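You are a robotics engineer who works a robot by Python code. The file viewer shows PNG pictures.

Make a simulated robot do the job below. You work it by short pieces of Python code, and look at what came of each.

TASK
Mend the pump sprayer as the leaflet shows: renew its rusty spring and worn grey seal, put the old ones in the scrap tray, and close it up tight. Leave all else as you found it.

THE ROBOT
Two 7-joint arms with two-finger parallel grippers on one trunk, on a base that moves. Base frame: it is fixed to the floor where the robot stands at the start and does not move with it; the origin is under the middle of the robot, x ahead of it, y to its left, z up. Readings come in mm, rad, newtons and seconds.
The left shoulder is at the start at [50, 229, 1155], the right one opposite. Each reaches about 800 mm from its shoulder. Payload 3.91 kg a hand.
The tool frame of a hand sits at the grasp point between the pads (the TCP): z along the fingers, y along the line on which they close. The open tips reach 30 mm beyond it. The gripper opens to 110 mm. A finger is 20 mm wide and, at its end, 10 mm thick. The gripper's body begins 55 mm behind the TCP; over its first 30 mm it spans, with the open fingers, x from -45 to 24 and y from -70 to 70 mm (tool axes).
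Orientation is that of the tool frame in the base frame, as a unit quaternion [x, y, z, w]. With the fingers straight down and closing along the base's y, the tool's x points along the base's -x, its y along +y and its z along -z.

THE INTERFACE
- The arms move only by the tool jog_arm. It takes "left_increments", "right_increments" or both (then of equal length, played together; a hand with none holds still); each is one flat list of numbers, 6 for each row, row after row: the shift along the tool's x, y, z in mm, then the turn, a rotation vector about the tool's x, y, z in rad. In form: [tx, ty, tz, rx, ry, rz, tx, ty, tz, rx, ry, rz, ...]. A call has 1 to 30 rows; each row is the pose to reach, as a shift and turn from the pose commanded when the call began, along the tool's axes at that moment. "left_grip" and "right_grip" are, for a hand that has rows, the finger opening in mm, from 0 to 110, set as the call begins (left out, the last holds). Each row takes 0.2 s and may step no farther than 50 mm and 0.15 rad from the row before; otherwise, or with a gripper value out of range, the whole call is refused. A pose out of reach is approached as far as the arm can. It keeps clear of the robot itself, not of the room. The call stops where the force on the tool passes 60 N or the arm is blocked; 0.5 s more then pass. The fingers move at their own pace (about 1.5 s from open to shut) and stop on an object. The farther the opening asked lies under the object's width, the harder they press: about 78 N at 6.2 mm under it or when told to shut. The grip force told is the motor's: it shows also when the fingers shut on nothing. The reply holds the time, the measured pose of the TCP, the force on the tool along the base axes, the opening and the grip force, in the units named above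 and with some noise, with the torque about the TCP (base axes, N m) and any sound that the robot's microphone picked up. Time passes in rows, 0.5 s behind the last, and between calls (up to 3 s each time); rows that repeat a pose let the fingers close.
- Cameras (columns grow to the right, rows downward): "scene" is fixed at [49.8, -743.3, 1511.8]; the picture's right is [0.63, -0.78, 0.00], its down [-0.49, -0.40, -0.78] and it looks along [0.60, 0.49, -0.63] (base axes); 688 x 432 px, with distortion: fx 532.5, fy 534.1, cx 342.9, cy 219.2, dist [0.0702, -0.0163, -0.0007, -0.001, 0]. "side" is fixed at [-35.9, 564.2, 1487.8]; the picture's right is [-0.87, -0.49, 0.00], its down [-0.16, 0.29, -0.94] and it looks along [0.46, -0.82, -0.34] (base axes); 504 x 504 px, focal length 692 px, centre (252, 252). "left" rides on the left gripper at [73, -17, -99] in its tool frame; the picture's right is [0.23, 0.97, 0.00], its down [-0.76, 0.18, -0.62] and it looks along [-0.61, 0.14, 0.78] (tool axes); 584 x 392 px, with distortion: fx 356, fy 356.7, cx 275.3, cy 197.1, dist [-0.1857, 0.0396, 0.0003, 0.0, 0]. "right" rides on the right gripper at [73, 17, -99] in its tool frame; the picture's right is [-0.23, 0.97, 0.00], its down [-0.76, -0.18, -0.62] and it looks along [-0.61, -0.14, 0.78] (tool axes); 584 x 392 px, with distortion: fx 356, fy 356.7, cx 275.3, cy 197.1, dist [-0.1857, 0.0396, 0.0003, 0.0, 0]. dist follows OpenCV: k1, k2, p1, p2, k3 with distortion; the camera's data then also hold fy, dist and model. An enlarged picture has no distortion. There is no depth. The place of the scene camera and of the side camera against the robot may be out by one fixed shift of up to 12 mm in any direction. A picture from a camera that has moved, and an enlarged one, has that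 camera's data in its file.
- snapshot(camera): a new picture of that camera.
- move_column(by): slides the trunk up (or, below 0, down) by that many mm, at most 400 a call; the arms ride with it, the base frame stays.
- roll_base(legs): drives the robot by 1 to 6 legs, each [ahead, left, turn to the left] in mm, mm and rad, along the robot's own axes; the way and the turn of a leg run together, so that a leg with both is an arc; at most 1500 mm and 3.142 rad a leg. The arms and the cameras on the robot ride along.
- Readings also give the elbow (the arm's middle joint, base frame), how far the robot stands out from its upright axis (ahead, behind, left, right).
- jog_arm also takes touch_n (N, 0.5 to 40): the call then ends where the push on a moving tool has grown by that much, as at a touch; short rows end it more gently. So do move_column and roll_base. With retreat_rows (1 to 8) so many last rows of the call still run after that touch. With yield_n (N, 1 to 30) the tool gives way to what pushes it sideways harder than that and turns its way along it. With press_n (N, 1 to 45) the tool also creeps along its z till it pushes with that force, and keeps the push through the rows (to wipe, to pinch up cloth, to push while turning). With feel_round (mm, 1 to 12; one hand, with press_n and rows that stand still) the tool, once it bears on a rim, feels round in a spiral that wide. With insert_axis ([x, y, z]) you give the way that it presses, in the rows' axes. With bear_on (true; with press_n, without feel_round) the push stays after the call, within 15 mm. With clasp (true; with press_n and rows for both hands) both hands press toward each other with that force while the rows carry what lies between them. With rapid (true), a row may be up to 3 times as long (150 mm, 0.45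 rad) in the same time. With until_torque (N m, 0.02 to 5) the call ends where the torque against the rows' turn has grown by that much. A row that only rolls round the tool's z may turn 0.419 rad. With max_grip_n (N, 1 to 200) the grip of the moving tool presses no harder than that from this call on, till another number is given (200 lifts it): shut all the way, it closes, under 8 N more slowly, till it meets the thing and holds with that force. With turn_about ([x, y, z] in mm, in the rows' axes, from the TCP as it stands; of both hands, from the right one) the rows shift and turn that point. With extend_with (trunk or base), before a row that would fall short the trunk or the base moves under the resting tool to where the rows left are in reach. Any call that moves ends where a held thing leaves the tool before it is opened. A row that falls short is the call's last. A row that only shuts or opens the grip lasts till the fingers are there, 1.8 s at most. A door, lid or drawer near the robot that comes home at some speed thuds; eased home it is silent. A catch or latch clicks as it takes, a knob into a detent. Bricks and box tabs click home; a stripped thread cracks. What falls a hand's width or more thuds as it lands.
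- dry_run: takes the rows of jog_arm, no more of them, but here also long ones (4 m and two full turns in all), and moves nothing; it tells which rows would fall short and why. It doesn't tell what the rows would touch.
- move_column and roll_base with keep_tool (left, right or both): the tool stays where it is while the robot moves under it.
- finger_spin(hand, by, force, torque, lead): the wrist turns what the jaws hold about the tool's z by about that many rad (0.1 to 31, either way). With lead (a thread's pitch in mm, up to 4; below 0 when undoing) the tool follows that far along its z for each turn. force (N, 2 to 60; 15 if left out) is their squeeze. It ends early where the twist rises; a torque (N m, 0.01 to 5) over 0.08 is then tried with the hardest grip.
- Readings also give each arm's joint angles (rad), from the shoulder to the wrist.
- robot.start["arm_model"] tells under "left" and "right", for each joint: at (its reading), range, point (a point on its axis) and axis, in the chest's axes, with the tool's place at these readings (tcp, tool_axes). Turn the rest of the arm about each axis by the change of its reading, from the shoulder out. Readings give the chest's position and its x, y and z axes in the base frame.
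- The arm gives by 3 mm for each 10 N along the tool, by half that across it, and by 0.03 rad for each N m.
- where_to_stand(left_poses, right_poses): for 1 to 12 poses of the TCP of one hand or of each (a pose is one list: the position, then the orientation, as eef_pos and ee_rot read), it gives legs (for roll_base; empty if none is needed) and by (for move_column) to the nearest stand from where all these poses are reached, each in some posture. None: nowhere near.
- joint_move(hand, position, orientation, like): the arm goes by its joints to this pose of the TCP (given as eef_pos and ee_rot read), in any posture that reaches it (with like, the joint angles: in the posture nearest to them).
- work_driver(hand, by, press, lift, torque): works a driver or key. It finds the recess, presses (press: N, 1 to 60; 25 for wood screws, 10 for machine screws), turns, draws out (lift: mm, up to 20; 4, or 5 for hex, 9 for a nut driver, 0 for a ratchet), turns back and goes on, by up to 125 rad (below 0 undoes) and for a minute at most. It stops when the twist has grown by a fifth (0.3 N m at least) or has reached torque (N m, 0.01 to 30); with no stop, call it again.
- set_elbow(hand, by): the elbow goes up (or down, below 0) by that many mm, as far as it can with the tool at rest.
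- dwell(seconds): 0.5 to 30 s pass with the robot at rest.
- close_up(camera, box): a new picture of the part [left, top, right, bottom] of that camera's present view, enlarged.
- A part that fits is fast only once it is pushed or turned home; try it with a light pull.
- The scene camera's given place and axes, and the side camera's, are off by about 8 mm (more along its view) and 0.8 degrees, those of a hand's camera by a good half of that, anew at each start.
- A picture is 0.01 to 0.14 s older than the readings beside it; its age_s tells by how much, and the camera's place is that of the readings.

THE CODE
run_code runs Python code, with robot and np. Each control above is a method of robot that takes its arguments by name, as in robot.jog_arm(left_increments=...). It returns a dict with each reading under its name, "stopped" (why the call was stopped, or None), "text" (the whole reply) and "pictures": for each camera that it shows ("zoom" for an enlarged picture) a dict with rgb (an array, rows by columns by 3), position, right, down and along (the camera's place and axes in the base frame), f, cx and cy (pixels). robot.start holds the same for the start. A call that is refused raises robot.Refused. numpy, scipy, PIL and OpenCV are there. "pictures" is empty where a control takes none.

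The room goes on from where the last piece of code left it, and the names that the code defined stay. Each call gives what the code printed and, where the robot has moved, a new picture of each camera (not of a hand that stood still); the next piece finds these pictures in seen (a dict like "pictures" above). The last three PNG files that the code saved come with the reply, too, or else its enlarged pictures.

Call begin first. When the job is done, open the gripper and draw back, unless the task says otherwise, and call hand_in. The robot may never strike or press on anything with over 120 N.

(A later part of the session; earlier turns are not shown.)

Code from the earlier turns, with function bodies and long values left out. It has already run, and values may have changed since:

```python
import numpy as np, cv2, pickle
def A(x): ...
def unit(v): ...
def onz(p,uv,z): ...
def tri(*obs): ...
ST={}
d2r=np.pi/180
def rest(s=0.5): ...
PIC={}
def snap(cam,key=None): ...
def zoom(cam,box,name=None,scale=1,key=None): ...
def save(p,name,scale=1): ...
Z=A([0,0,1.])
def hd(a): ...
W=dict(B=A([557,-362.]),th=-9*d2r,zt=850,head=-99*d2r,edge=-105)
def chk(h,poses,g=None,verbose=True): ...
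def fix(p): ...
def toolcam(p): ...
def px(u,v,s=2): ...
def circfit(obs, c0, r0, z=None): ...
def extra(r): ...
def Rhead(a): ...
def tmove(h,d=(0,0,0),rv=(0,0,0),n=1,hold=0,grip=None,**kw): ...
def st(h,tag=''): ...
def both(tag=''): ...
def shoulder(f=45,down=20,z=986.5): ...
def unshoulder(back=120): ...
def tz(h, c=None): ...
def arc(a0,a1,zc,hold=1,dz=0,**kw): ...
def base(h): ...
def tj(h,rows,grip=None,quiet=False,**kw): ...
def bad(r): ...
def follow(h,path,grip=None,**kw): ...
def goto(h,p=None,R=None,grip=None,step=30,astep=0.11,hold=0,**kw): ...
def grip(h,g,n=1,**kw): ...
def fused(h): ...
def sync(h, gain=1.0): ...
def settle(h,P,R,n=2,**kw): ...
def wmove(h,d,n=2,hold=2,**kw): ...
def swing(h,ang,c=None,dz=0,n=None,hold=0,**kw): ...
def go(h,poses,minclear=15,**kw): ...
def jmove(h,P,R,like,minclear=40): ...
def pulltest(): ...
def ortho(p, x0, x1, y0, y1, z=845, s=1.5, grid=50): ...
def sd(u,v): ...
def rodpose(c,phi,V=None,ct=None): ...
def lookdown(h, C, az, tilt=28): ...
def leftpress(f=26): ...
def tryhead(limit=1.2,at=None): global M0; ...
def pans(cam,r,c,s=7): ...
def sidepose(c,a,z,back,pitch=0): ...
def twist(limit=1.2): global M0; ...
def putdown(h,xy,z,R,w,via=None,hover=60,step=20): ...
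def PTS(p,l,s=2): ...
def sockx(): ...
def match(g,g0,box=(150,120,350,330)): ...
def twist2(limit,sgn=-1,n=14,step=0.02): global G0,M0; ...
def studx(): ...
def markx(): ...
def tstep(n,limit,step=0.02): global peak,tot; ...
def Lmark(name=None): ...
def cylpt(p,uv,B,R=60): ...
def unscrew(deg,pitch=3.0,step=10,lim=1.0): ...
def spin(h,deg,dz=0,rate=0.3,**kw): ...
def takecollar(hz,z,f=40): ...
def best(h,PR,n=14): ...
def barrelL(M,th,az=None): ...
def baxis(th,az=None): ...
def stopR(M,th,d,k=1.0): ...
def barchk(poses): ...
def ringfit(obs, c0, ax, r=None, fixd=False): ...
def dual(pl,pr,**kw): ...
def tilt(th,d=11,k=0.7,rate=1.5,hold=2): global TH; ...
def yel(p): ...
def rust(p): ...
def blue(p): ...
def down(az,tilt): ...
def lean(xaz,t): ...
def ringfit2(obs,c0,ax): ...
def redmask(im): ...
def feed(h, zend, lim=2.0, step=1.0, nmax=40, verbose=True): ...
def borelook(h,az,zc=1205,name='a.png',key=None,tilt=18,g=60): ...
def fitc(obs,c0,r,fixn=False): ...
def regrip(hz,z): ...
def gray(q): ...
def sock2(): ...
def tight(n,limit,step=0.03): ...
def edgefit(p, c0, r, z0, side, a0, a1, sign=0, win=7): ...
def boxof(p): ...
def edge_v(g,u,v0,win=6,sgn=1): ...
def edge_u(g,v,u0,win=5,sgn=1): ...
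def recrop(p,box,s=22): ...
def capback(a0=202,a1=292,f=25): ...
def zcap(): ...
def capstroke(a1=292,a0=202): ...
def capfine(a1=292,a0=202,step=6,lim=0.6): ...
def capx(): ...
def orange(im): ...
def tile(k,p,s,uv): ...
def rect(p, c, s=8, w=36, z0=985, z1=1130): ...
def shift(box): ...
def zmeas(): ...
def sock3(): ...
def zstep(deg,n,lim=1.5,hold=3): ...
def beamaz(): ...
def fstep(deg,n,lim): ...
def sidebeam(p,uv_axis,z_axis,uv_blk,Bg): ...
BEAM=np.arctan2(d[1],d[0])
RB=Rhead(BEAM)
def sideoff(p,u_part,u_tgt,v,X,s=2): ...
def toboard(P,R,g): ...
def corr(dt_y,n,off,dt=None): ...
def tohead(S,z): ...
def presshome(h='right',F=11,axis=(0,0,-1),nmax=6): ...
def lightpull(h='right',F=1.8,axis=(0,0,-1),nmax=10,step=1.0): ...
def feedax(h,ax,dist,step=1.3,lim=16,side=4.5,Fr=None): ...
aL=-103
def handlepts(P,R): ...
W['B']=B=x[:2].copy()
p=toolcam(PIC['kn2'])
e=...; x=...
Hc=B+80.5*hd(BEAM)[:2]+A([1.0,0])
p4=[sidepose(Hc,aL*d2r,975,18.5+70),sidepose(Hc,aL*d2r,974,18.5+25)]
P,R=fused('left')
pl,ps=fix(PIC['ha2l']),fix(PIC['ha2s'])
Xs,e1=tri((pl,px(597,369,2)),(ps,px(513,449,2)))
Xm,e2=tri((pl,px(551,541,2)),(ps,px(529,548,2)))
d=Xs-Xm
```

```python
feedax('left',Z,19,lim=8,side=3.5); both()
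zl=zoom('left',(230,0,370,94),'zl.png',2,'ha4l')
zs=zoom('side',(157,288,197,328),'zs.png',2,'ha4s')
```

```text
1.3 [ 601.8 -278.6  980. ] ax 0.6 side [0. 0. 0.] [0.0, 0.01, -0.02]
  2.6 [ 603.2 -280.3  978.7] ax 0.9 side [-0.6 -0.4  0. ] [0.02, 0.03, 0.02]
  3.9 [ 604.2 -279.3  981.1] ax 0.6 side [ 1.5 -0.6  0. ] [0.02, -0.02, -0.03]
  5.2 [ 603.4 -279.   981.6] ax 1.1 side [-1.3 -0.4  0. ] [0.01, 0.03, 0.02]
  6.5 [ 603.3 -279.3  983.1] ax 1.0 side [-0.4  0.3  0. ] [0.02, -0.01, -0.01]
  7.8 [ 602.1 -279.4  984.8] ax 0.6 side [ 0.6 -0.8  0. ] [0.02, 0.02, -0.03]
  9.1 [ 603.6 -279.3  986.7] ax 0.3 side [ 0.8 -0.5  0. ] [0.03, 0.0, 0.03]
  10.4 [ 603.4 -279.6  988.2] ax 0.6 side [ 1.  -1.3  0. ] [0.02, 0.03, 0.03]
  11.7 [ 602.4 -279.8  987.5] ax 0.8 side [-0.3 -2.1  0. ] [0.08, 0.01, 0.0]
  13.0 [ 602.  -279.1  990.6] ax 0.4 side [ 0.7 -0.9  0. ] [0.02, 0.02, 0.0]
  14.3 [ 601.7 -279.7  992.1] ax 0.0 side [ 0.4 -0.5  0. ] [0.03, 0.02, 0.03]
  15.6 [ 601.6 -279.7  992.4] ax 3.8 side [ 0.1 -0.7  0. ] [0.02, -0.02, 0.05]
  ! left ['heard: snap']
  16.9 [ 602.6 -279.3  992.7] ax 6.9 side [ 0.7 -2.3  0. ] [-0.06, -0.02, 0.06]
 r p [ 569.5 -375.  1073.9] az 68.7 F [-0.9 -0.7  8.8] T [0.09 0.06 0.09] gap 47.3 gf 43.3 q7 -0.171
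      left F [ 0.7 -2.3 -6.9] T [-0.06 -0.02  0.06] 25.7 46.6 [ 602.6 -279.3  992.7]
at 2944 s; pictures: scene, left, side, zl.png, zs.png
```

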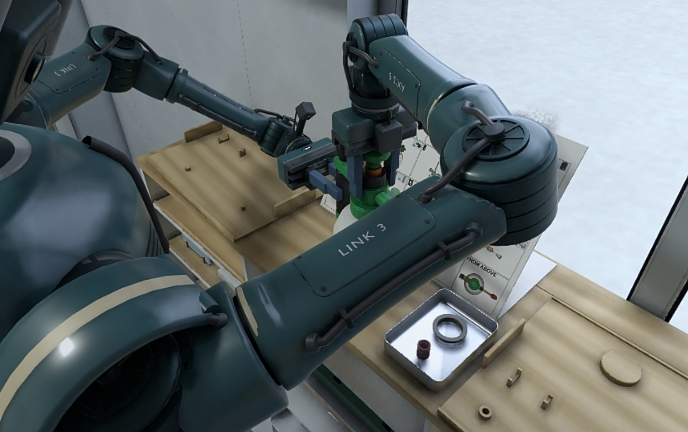

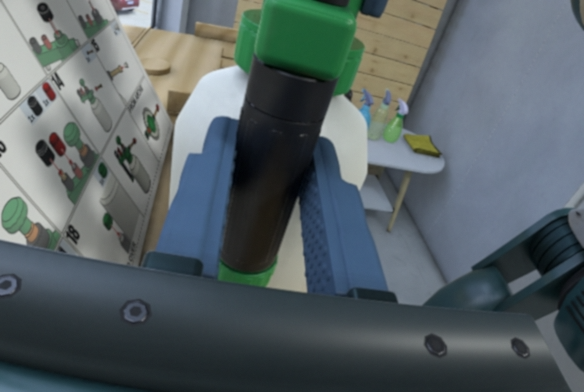

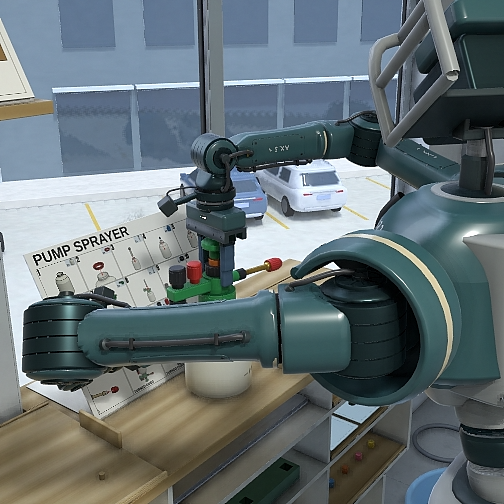

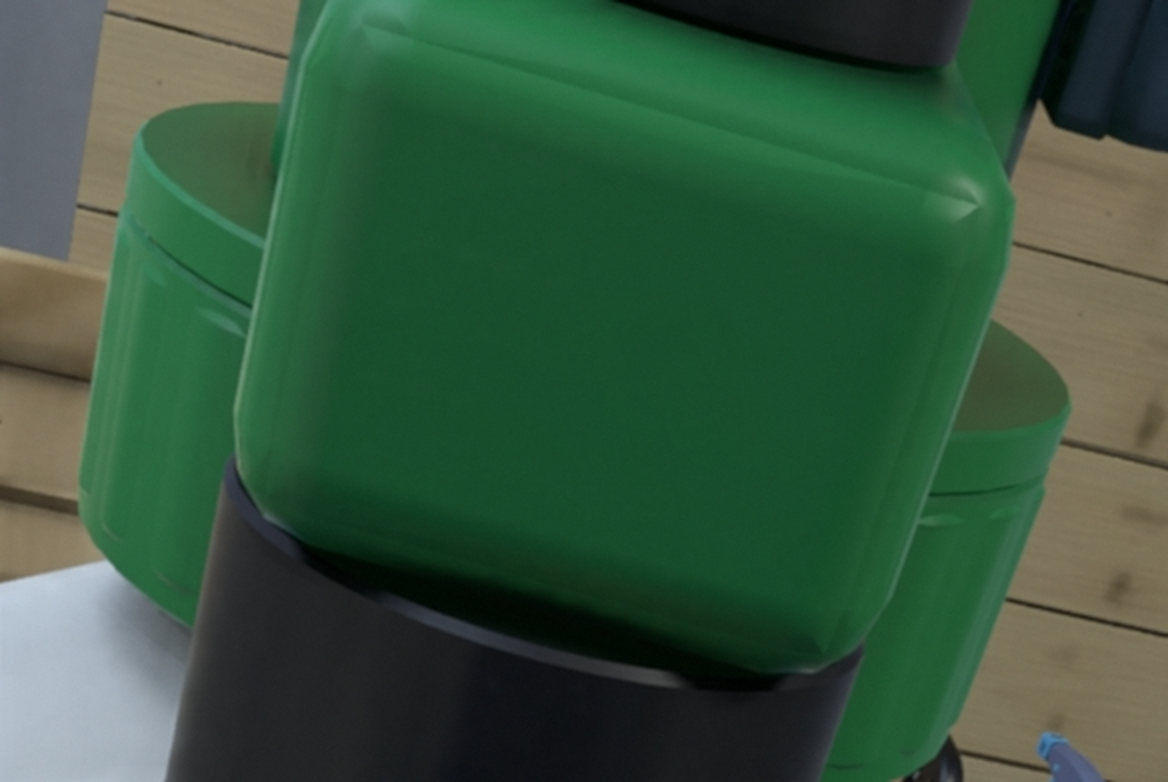

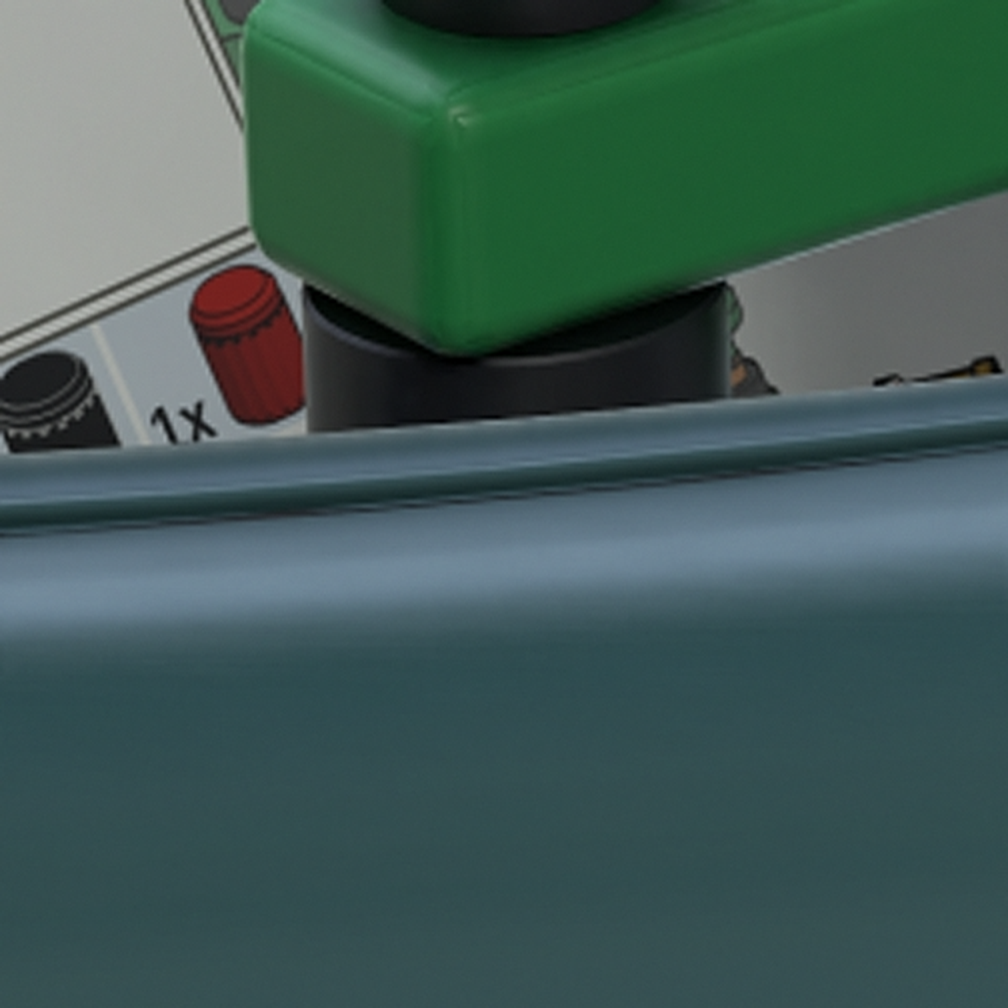

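```python
presshome('left',F=8.5,axis=Z,nmax=2); both()
lightpull('left',F=3.5,axis=Z,nmax=8,step=0.8)
presshome('left',F=0.5,axis=Z,nmax=4); both()
r=grip('left',32,n=5,max_grip_n=6); print(extra(r)); grip('left',40,n=2); both()
r=tmove('left',(0,0,-60),n=8,hold=1); both()
zl=zoom('left',(160,0,420,260),'zl.png',2,'ha5l')
```

```text
push [602.2, -279.4, 992.8] [0.7, -0.5, -9.9]
 r p [ 569.8 -375.  1074.3] az 68.7 F [ 0.  -1.3  9.2] T [0.24 0.01 0.03] gap 47.3 gf 42.4 q7 -0.169
      left F [ 0.7 -0.5 -9.9] T [ 0.19 -0.05 -0.03] 25.7 47.1 [ 602.2 -279.4  992.8]
   pull [602.2, -279.5, 992.9] [-0.2, -0.6, -9.9]
   pull [602.2, -279.4, 992.8] [0.0, 1.0, -7.5]
   pull [602.3, -279.0, 992.4] [1.5, -0.1, -3.8]
   pull [602.2, -279.0, 992.3] [1.3, 0.7, -2.9]
   pull [603.1, -278.4, 991.4] [0.8, 1.0, 0.6]
   pull [603.2, -278.9, 991.0] [-0.1, 1.1, 3.7]
   push [603.3, -278.9, 990.9] [0.2, 0.6, 2.5]
   push [604.0, -278.9, 992.9] [-1.3, 0.8, -3.2]
 r p [ 570.  -375.2 1073.2] az 68.6 F [-0.9  1.1  7.7] T [ 0.02  0.06 -0.01] gap 47.3 gf 42.3 q7 -0.171
      left F [-1.3  0.8 -3.2] T [-0.03 -0.01  0.01] 25.7 46.6 [ 604.  -278.9  992.9]
[]
 r p [ 570.  -374.8 1073.1] az 68.6 F [0.1 1.9 7.8] T [-0.05  0.05  0.  ] gap 47.3 gf 42.3 q7 -0.171
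      left F [ 0.3  0.6 -0.7] T [-0.02  0.01 -0.01] 40.0 0.1 [ 604.  -279.   993.4]
 r p [ 570.  -374.8 1073.1] az 68.6 F [0.3 1.8 6.7] T [-0.02  0.08  0.01] gap 47.3 gf 42.6 q7 -0.171
      left F [ 0.2  0.  -0.5] T [ 0.01 -0.01  0.  ] 40.0 0.2 [ 616.9 -221.6  991.1]
at 2957 s; pictures: scene, left, side, zl.png
```

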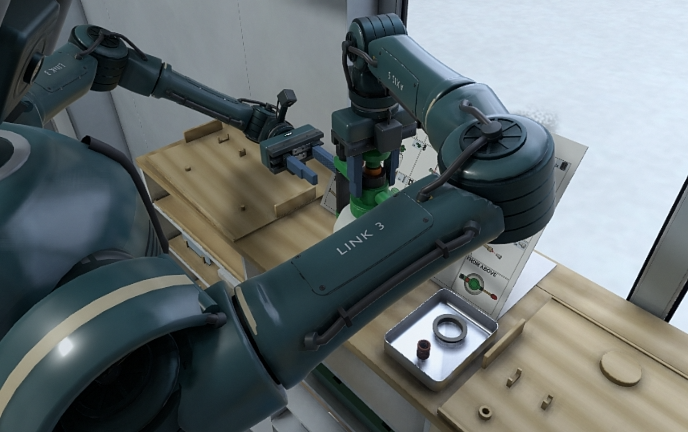

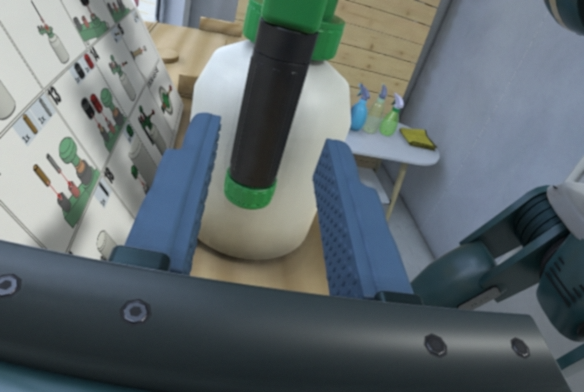

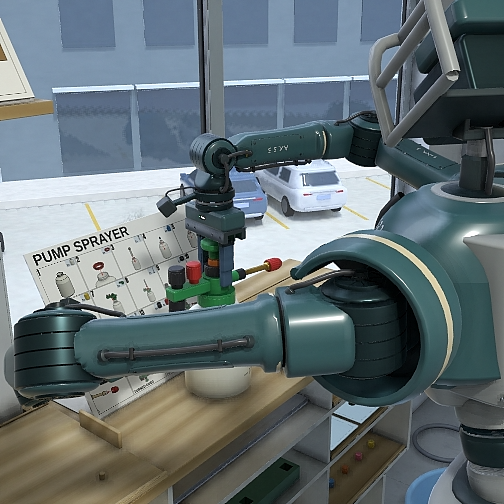

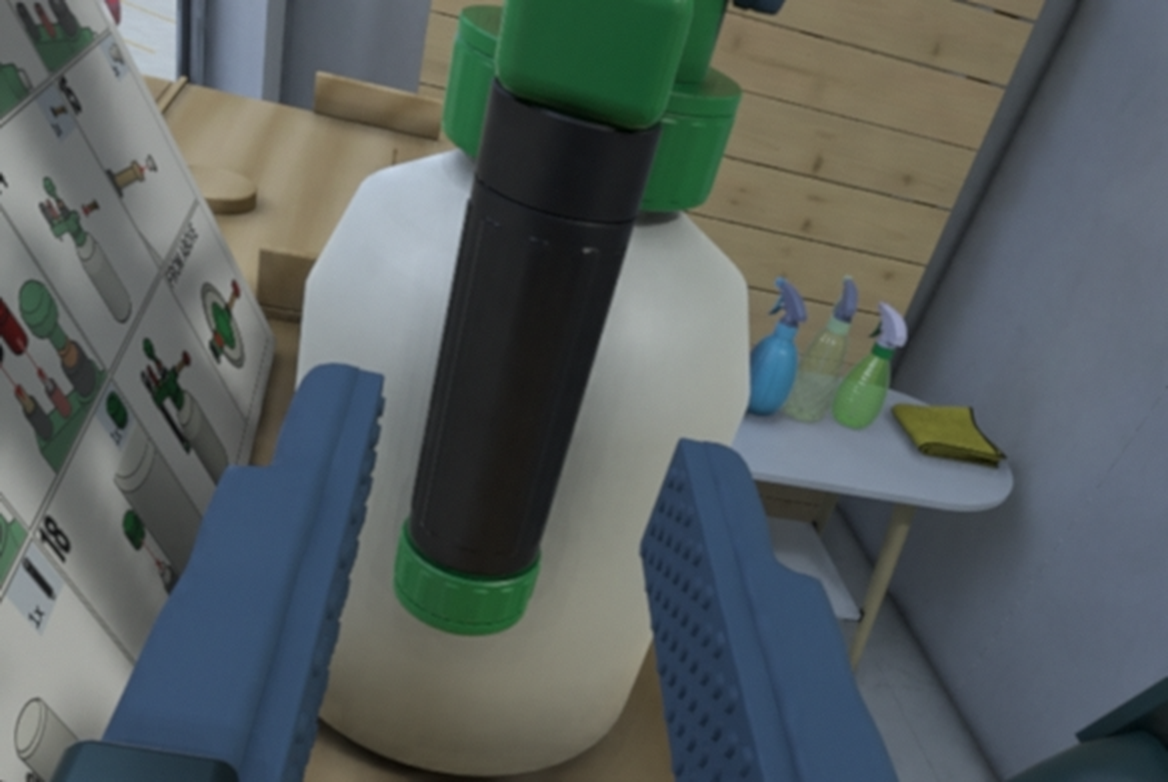

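```python
for i in range(5):
    if ST['right_force'][2]<2.5: break
    wmove('right',(0,0,1.0),n=1,hold=2)
st('right')
r=grip('right',53,n=6,max_grip_n=8); print(extra(r)); grip('right',66,n=4); st('right')
P,R=base('right')
r=goto('right',P+A([0,0,110]),R,step=10,touch_n=3); st('right')
W['skip']=()
go('right',[(A([*B,1200])+hd(BEAM)*40,RB)],minclear=8); rest()
z=zoom('right',(150,0,420,200),'z.png',2,'fin_top')
go('right',[(A([540,-480,1210]),Rhead(20*d2r)),(A([480,-680,1120]),Rhead(0))],minclear=15,grip=90)
zc=zoom('scene',(300,115,500,315),'zc.png',2,'fin_c')
p0=dict(robot.start['pictures']['scene']); p0['cam']='scene'; p0=fix(p0)
for u,v in[(372,632),(372,727),(372,856)]: print('start L',cylpt(p0,(290+(u+.5)/7-.5,170+(v+.5)/7-.5),A([560,-365.8])))
```

```text
r p [ 570.1 -374.7 1073. ] az 68.6 F [ 0.6  1.  -0.1] T [-0.02  0.02 -0.01] gap 47.3 gf 42.2 q7 -0.169
[]
 r p [ 570.3 -374.9 1073.4] az 68.6 F [ 0.6 -0.2  0.4] T [-0.03  0.02  0.  ] gap 66.1 gf 0.0 q7 -0.171
 r p [ 571.5 -376.1 1183.1] az 68.6 F [ 0.6  0.5 -0.5] T [0.   0.01 0.  ] gap 66.1 gf 0.1 q7 -0.243
start L (np.float64(187.1017608271705), np.float64(947.2220683242492))
start L (np.float64(186.87004429057637), np.float64(917.5718917197612))
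start L (np.float64(186.53902514398737), np.float64(875.0837636549289))
at 2972 s; pictures: scene, right, left, side, z.png, zc.png
```

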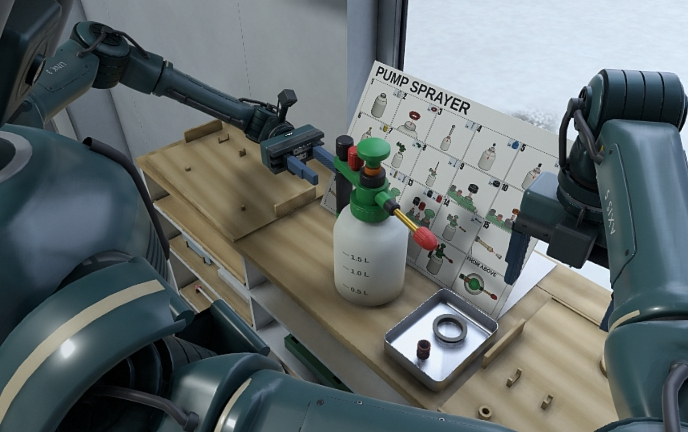

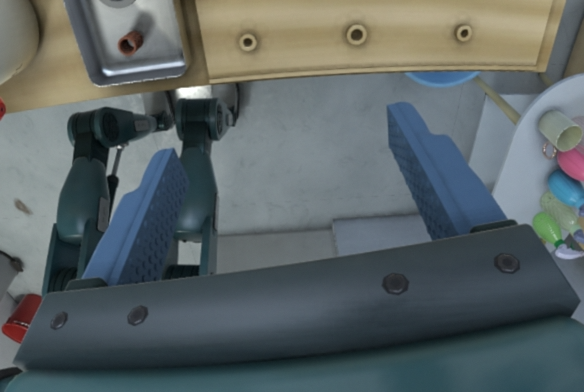

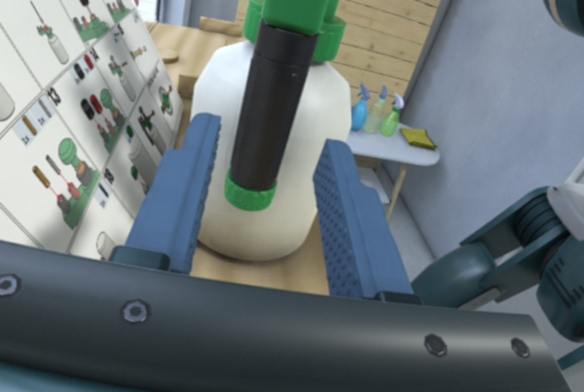

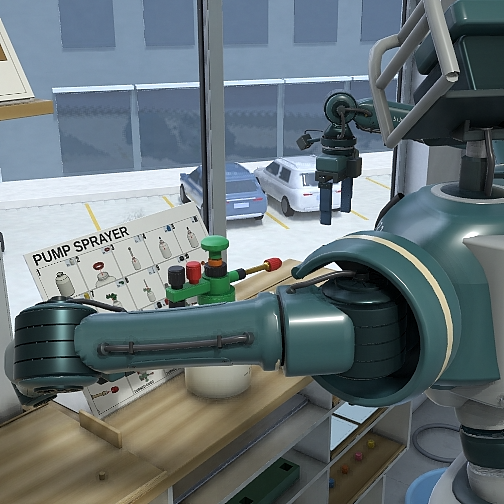

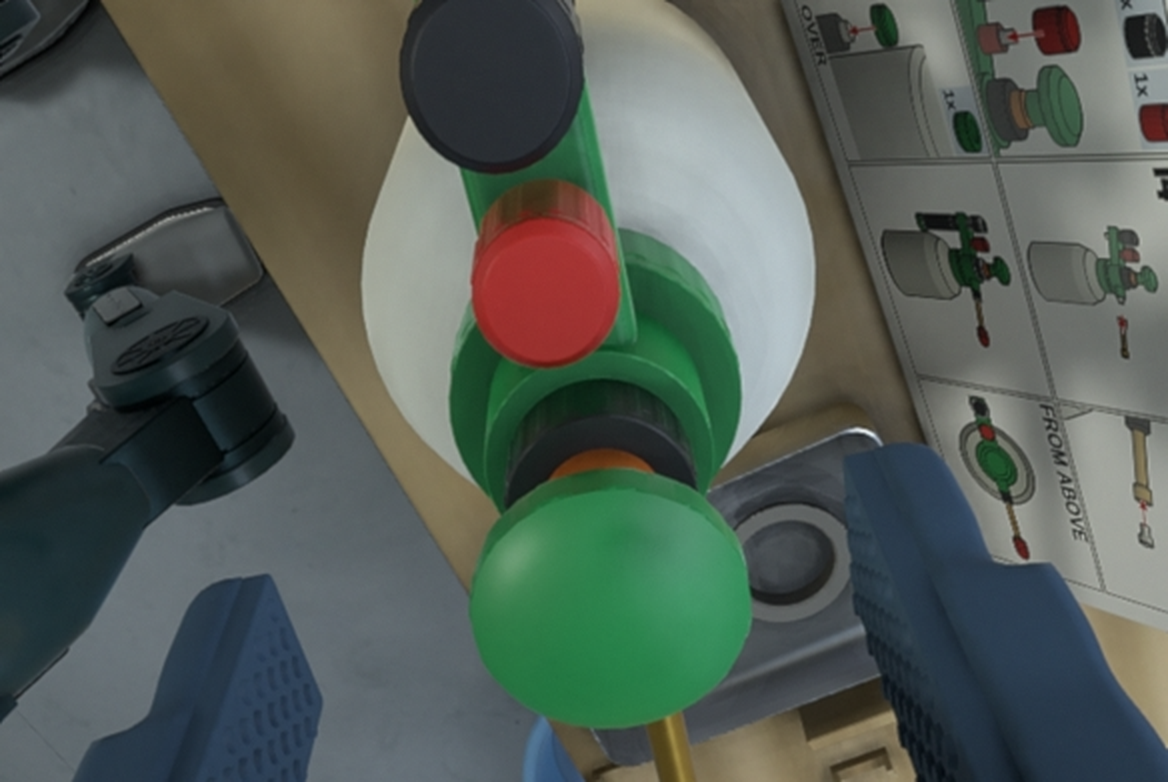

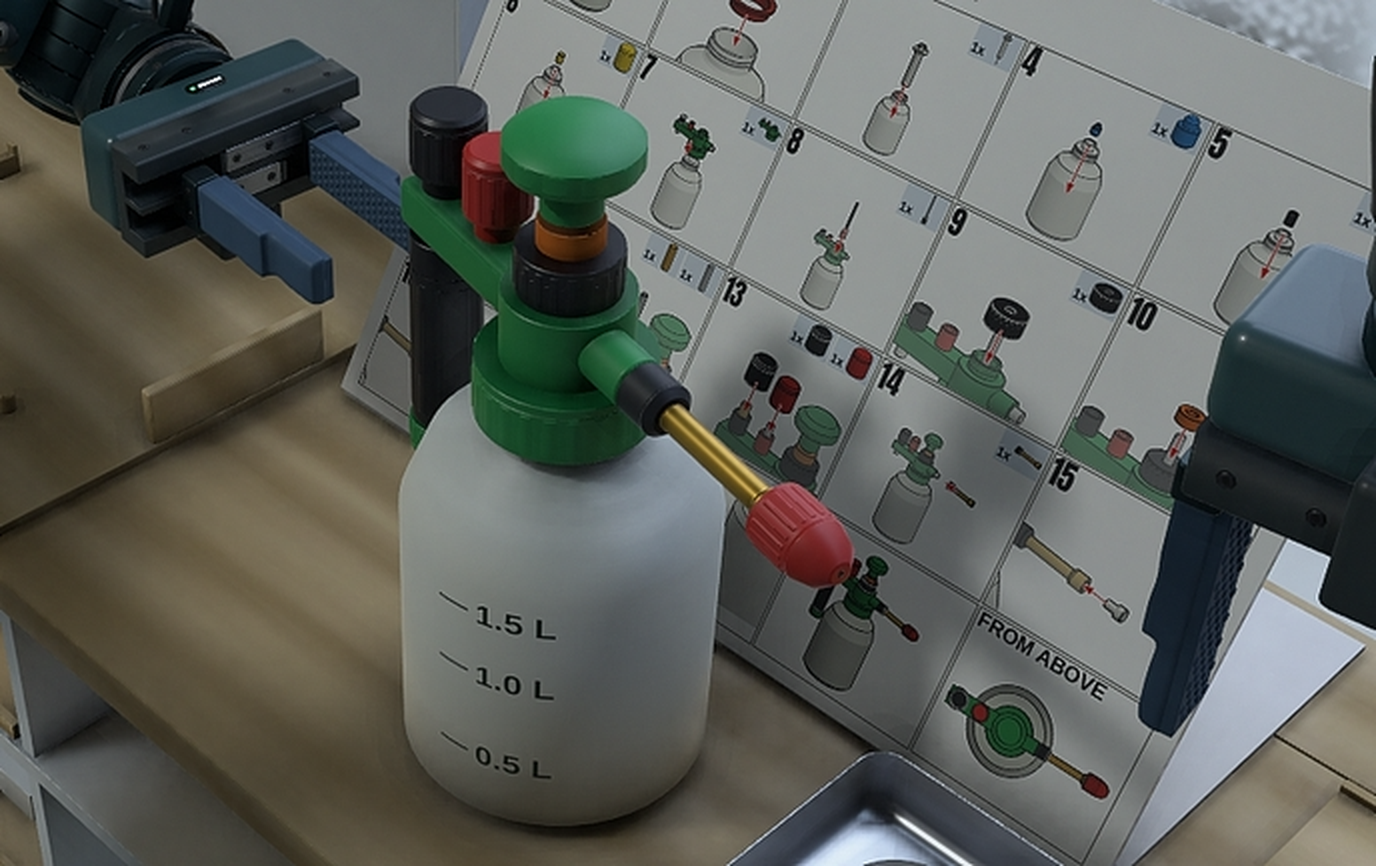

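```python
p=fix(PIC['fin_top']); a=onz(p,px(491,78,2),1086); b=onz(p,px(545,292,2),1086); d=(a-b)[:2]
Bn=b[:2]-unit(d)*47; beam=np.degrees(np.arctan2(d[1],d[0])); print('beam',beam,'axis',Bn,'moved',np.linalg.norm(Bn-A([560,-365.8])))
p=fix(PIC['fin_c']); Ls=[cylpt(p,px(*uv,2),B)[0] for uv in[(538,638),(536,697),(534,777)]]; print('L',Ls,'beam-L',beam-np.mean(Ls))
pb=[sidepose(Hc,aL*d2r,1020,18.5+120),(A([580,-110,1090]),down(-90,80))]
chk('left',pb,90); go('left',pb,minclear=15,grip=90,step=20,astep=0.08); rest(2)
both()
now=snap('scene'); save(np.vstack([robot.start['pictures']['scene']['rgb'],now['rgb']]),'cmp.png',1.5)
zt=zoom('scene',(375,280,515,400),'zt.png',1.5)
sd=snap('side'); save(np.hstack([robot.start['pictures']['side']['rgb'],sd['rgb']]),'cmp2.png',1.4)
```

```text
beam 70.14262410207324 axis [ 571.35 -373.66] moved 13.800503009914623
L [np.float64(208.78939368535097), np.float64(208.65934349218395), np.float64(208.72747668536175)] beam-L -138.58278051889232
  chk [ 633. -164. 1020.] clear 41 body/leaf ikerr 0 [ 1.6   0.83 -2.19  1.26  0.37  1.34 -2.14]
  chk [ 580. -110. 1090.] clear 80 body/leaf ikerr 0 [ 2.07  1.27 -2.35  1.77  0.1   0.96 -1.84]
 r p [ 480.5 -679.6 1119.2] az 0.2 F [ 0.4 -0.2  0.7] T [ 0.06 -0.02  0.  ] gap 90.2 gf 0.0 q7 0.471
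      left F [ 0.6 -0.1 -0.2] T [0.   0.01 0.01] 90.0 0.0 [ 580.7 -111.  1088.8]
at 2977 s; pictures: scene, left, side, cmp.png, zt.png, cmp2.png
```

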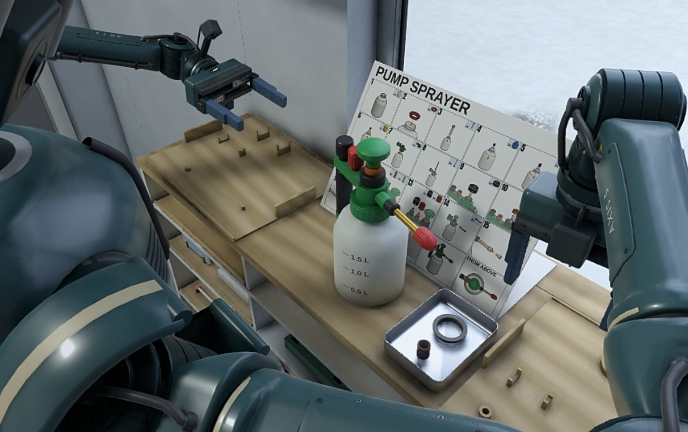

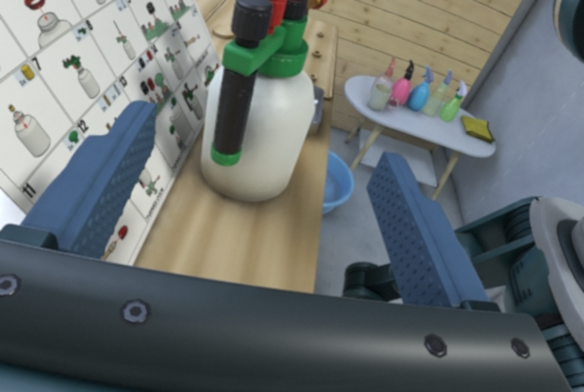

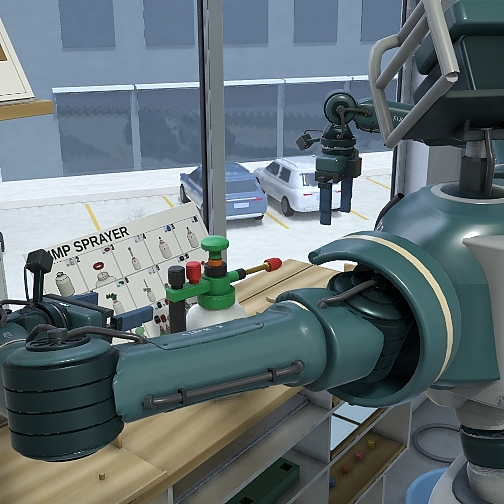

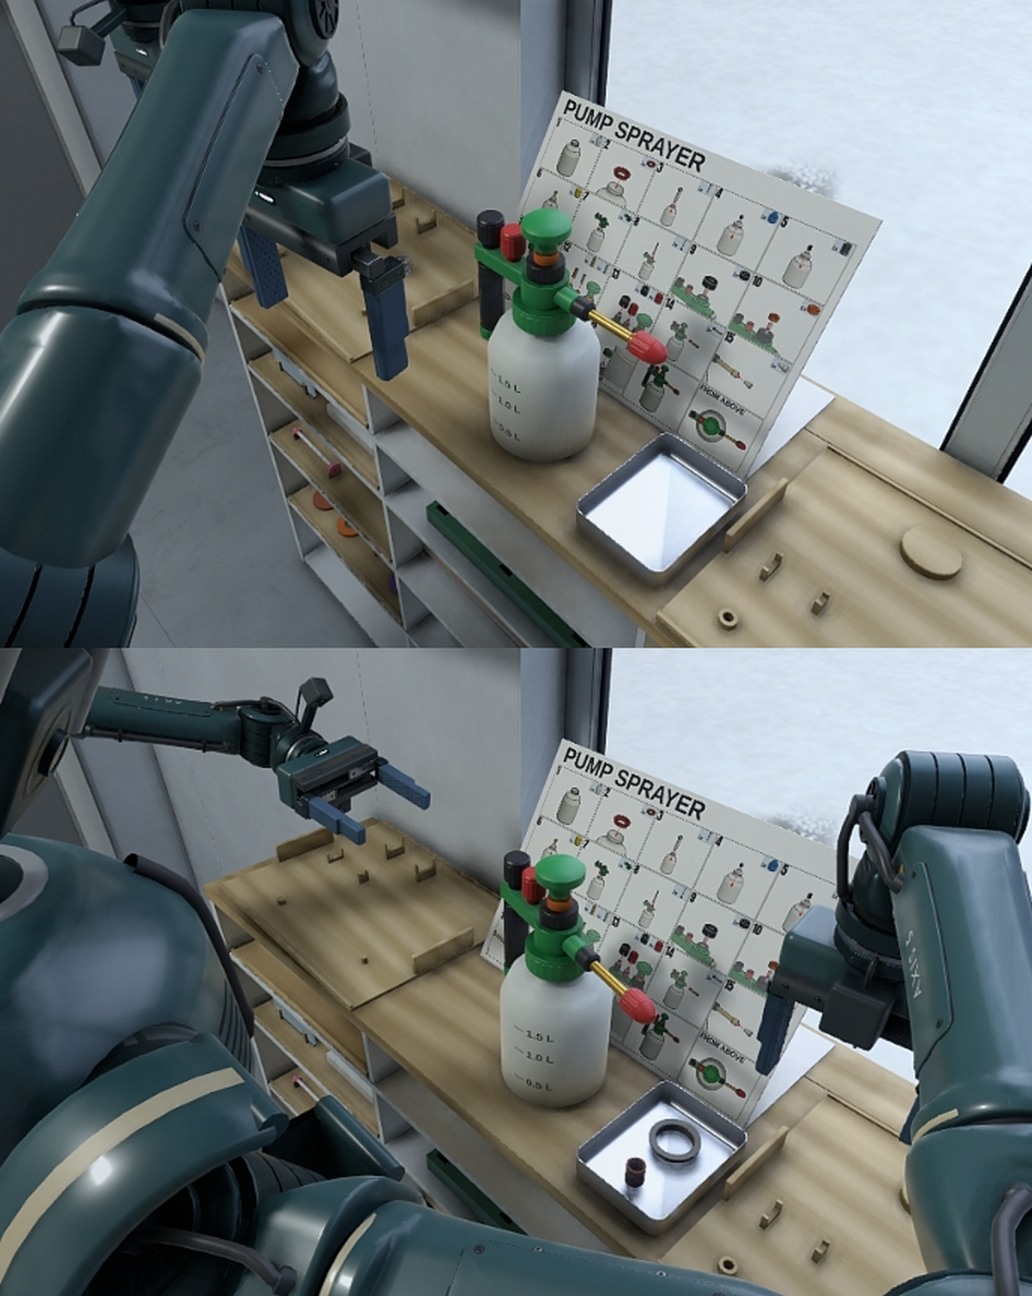

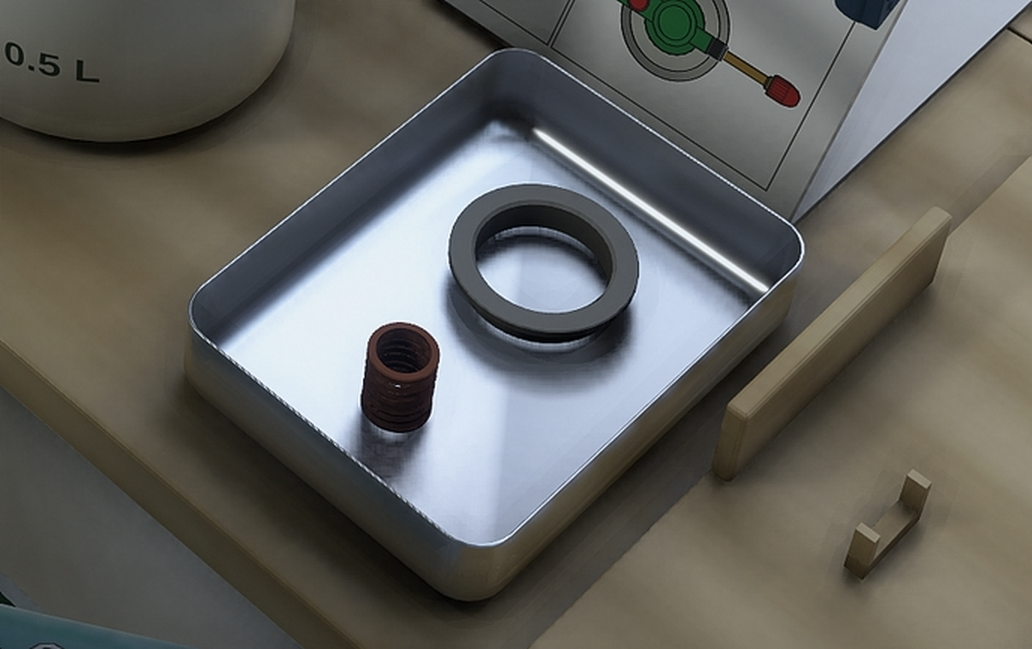

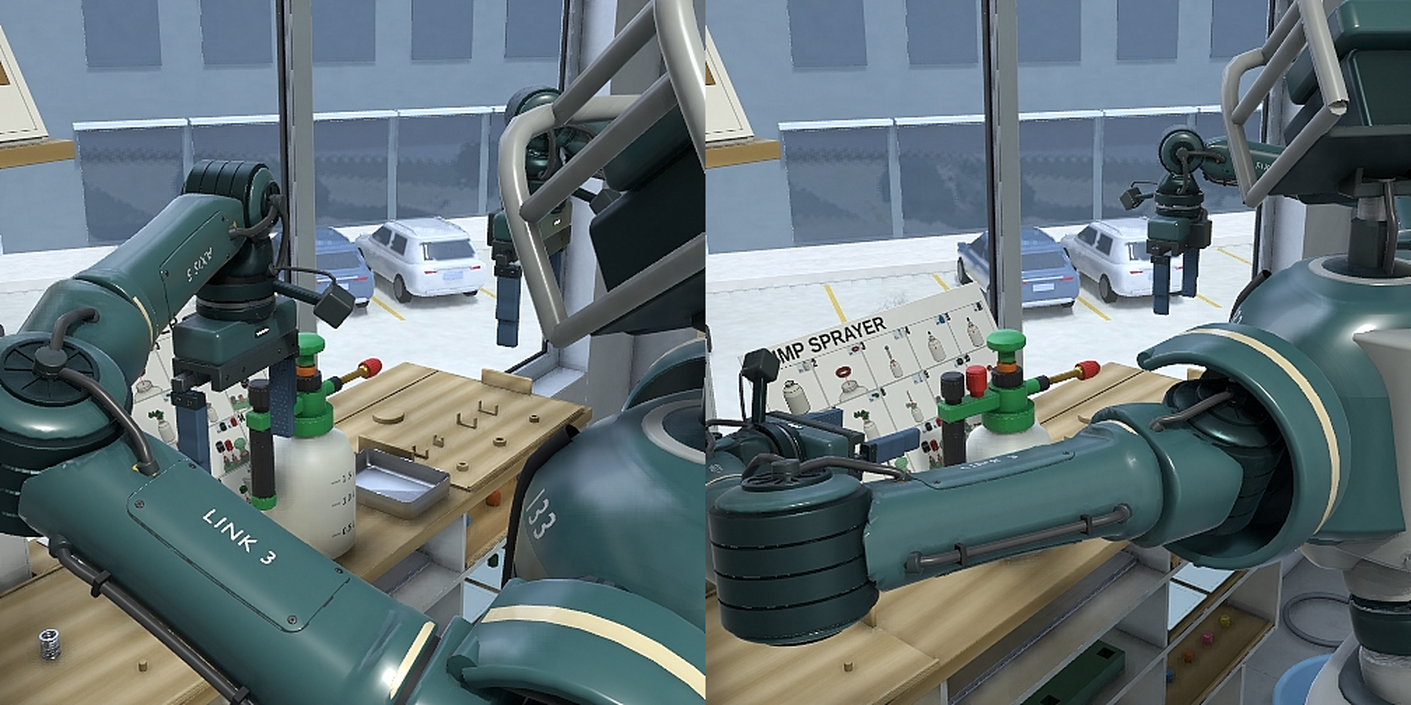

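```python
z=zoom('side',(160,230,245,315),None,1,'end_s')
save(np.hstack([PIC['now_s']['rgb'],z['rgb']]),'b.png',1.5)
print(ST['left_finger_gap'],ST['right_finger_gap'])
```

```text
90.0 90.2
at 2977 s; pictures: b.png
```

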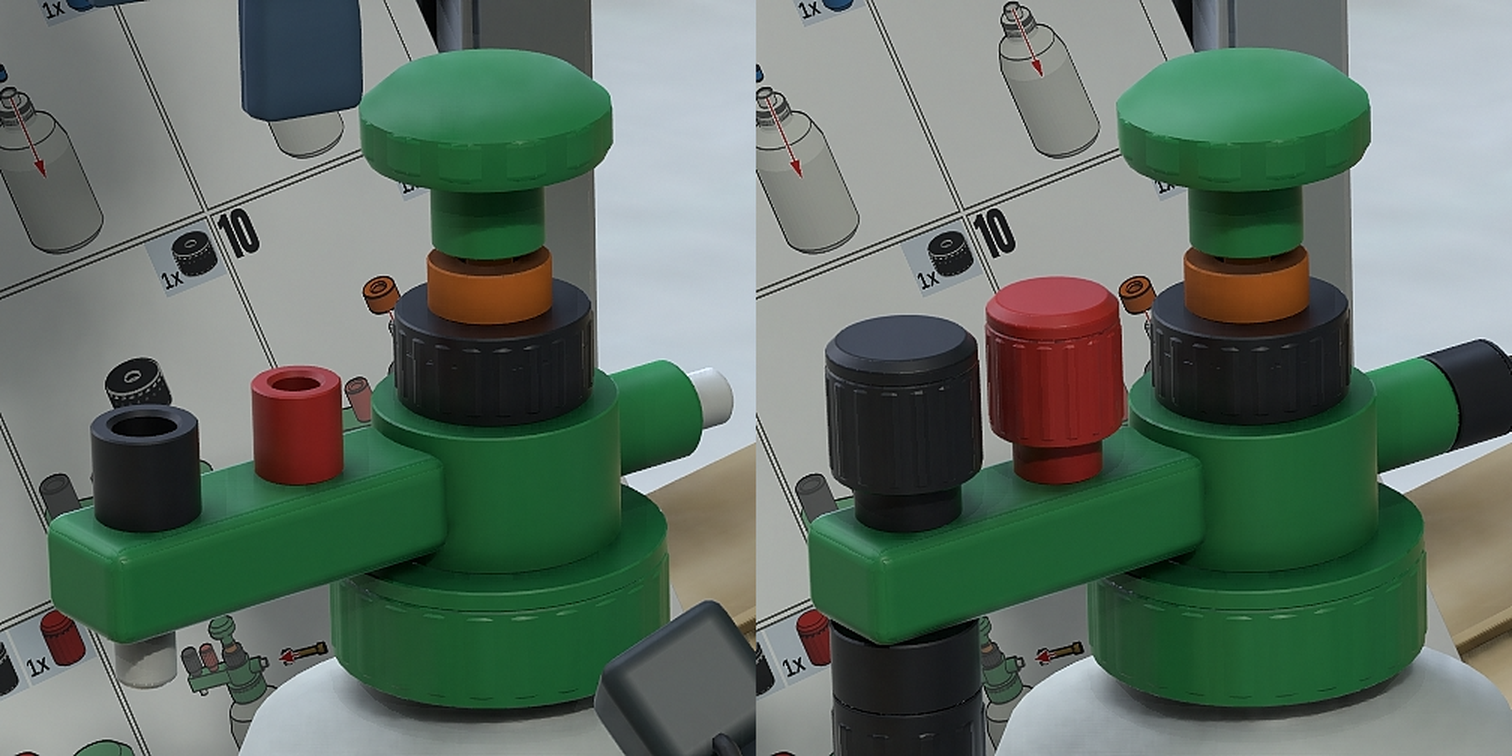

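Request:
hand_in()

```text
Handed in.
```

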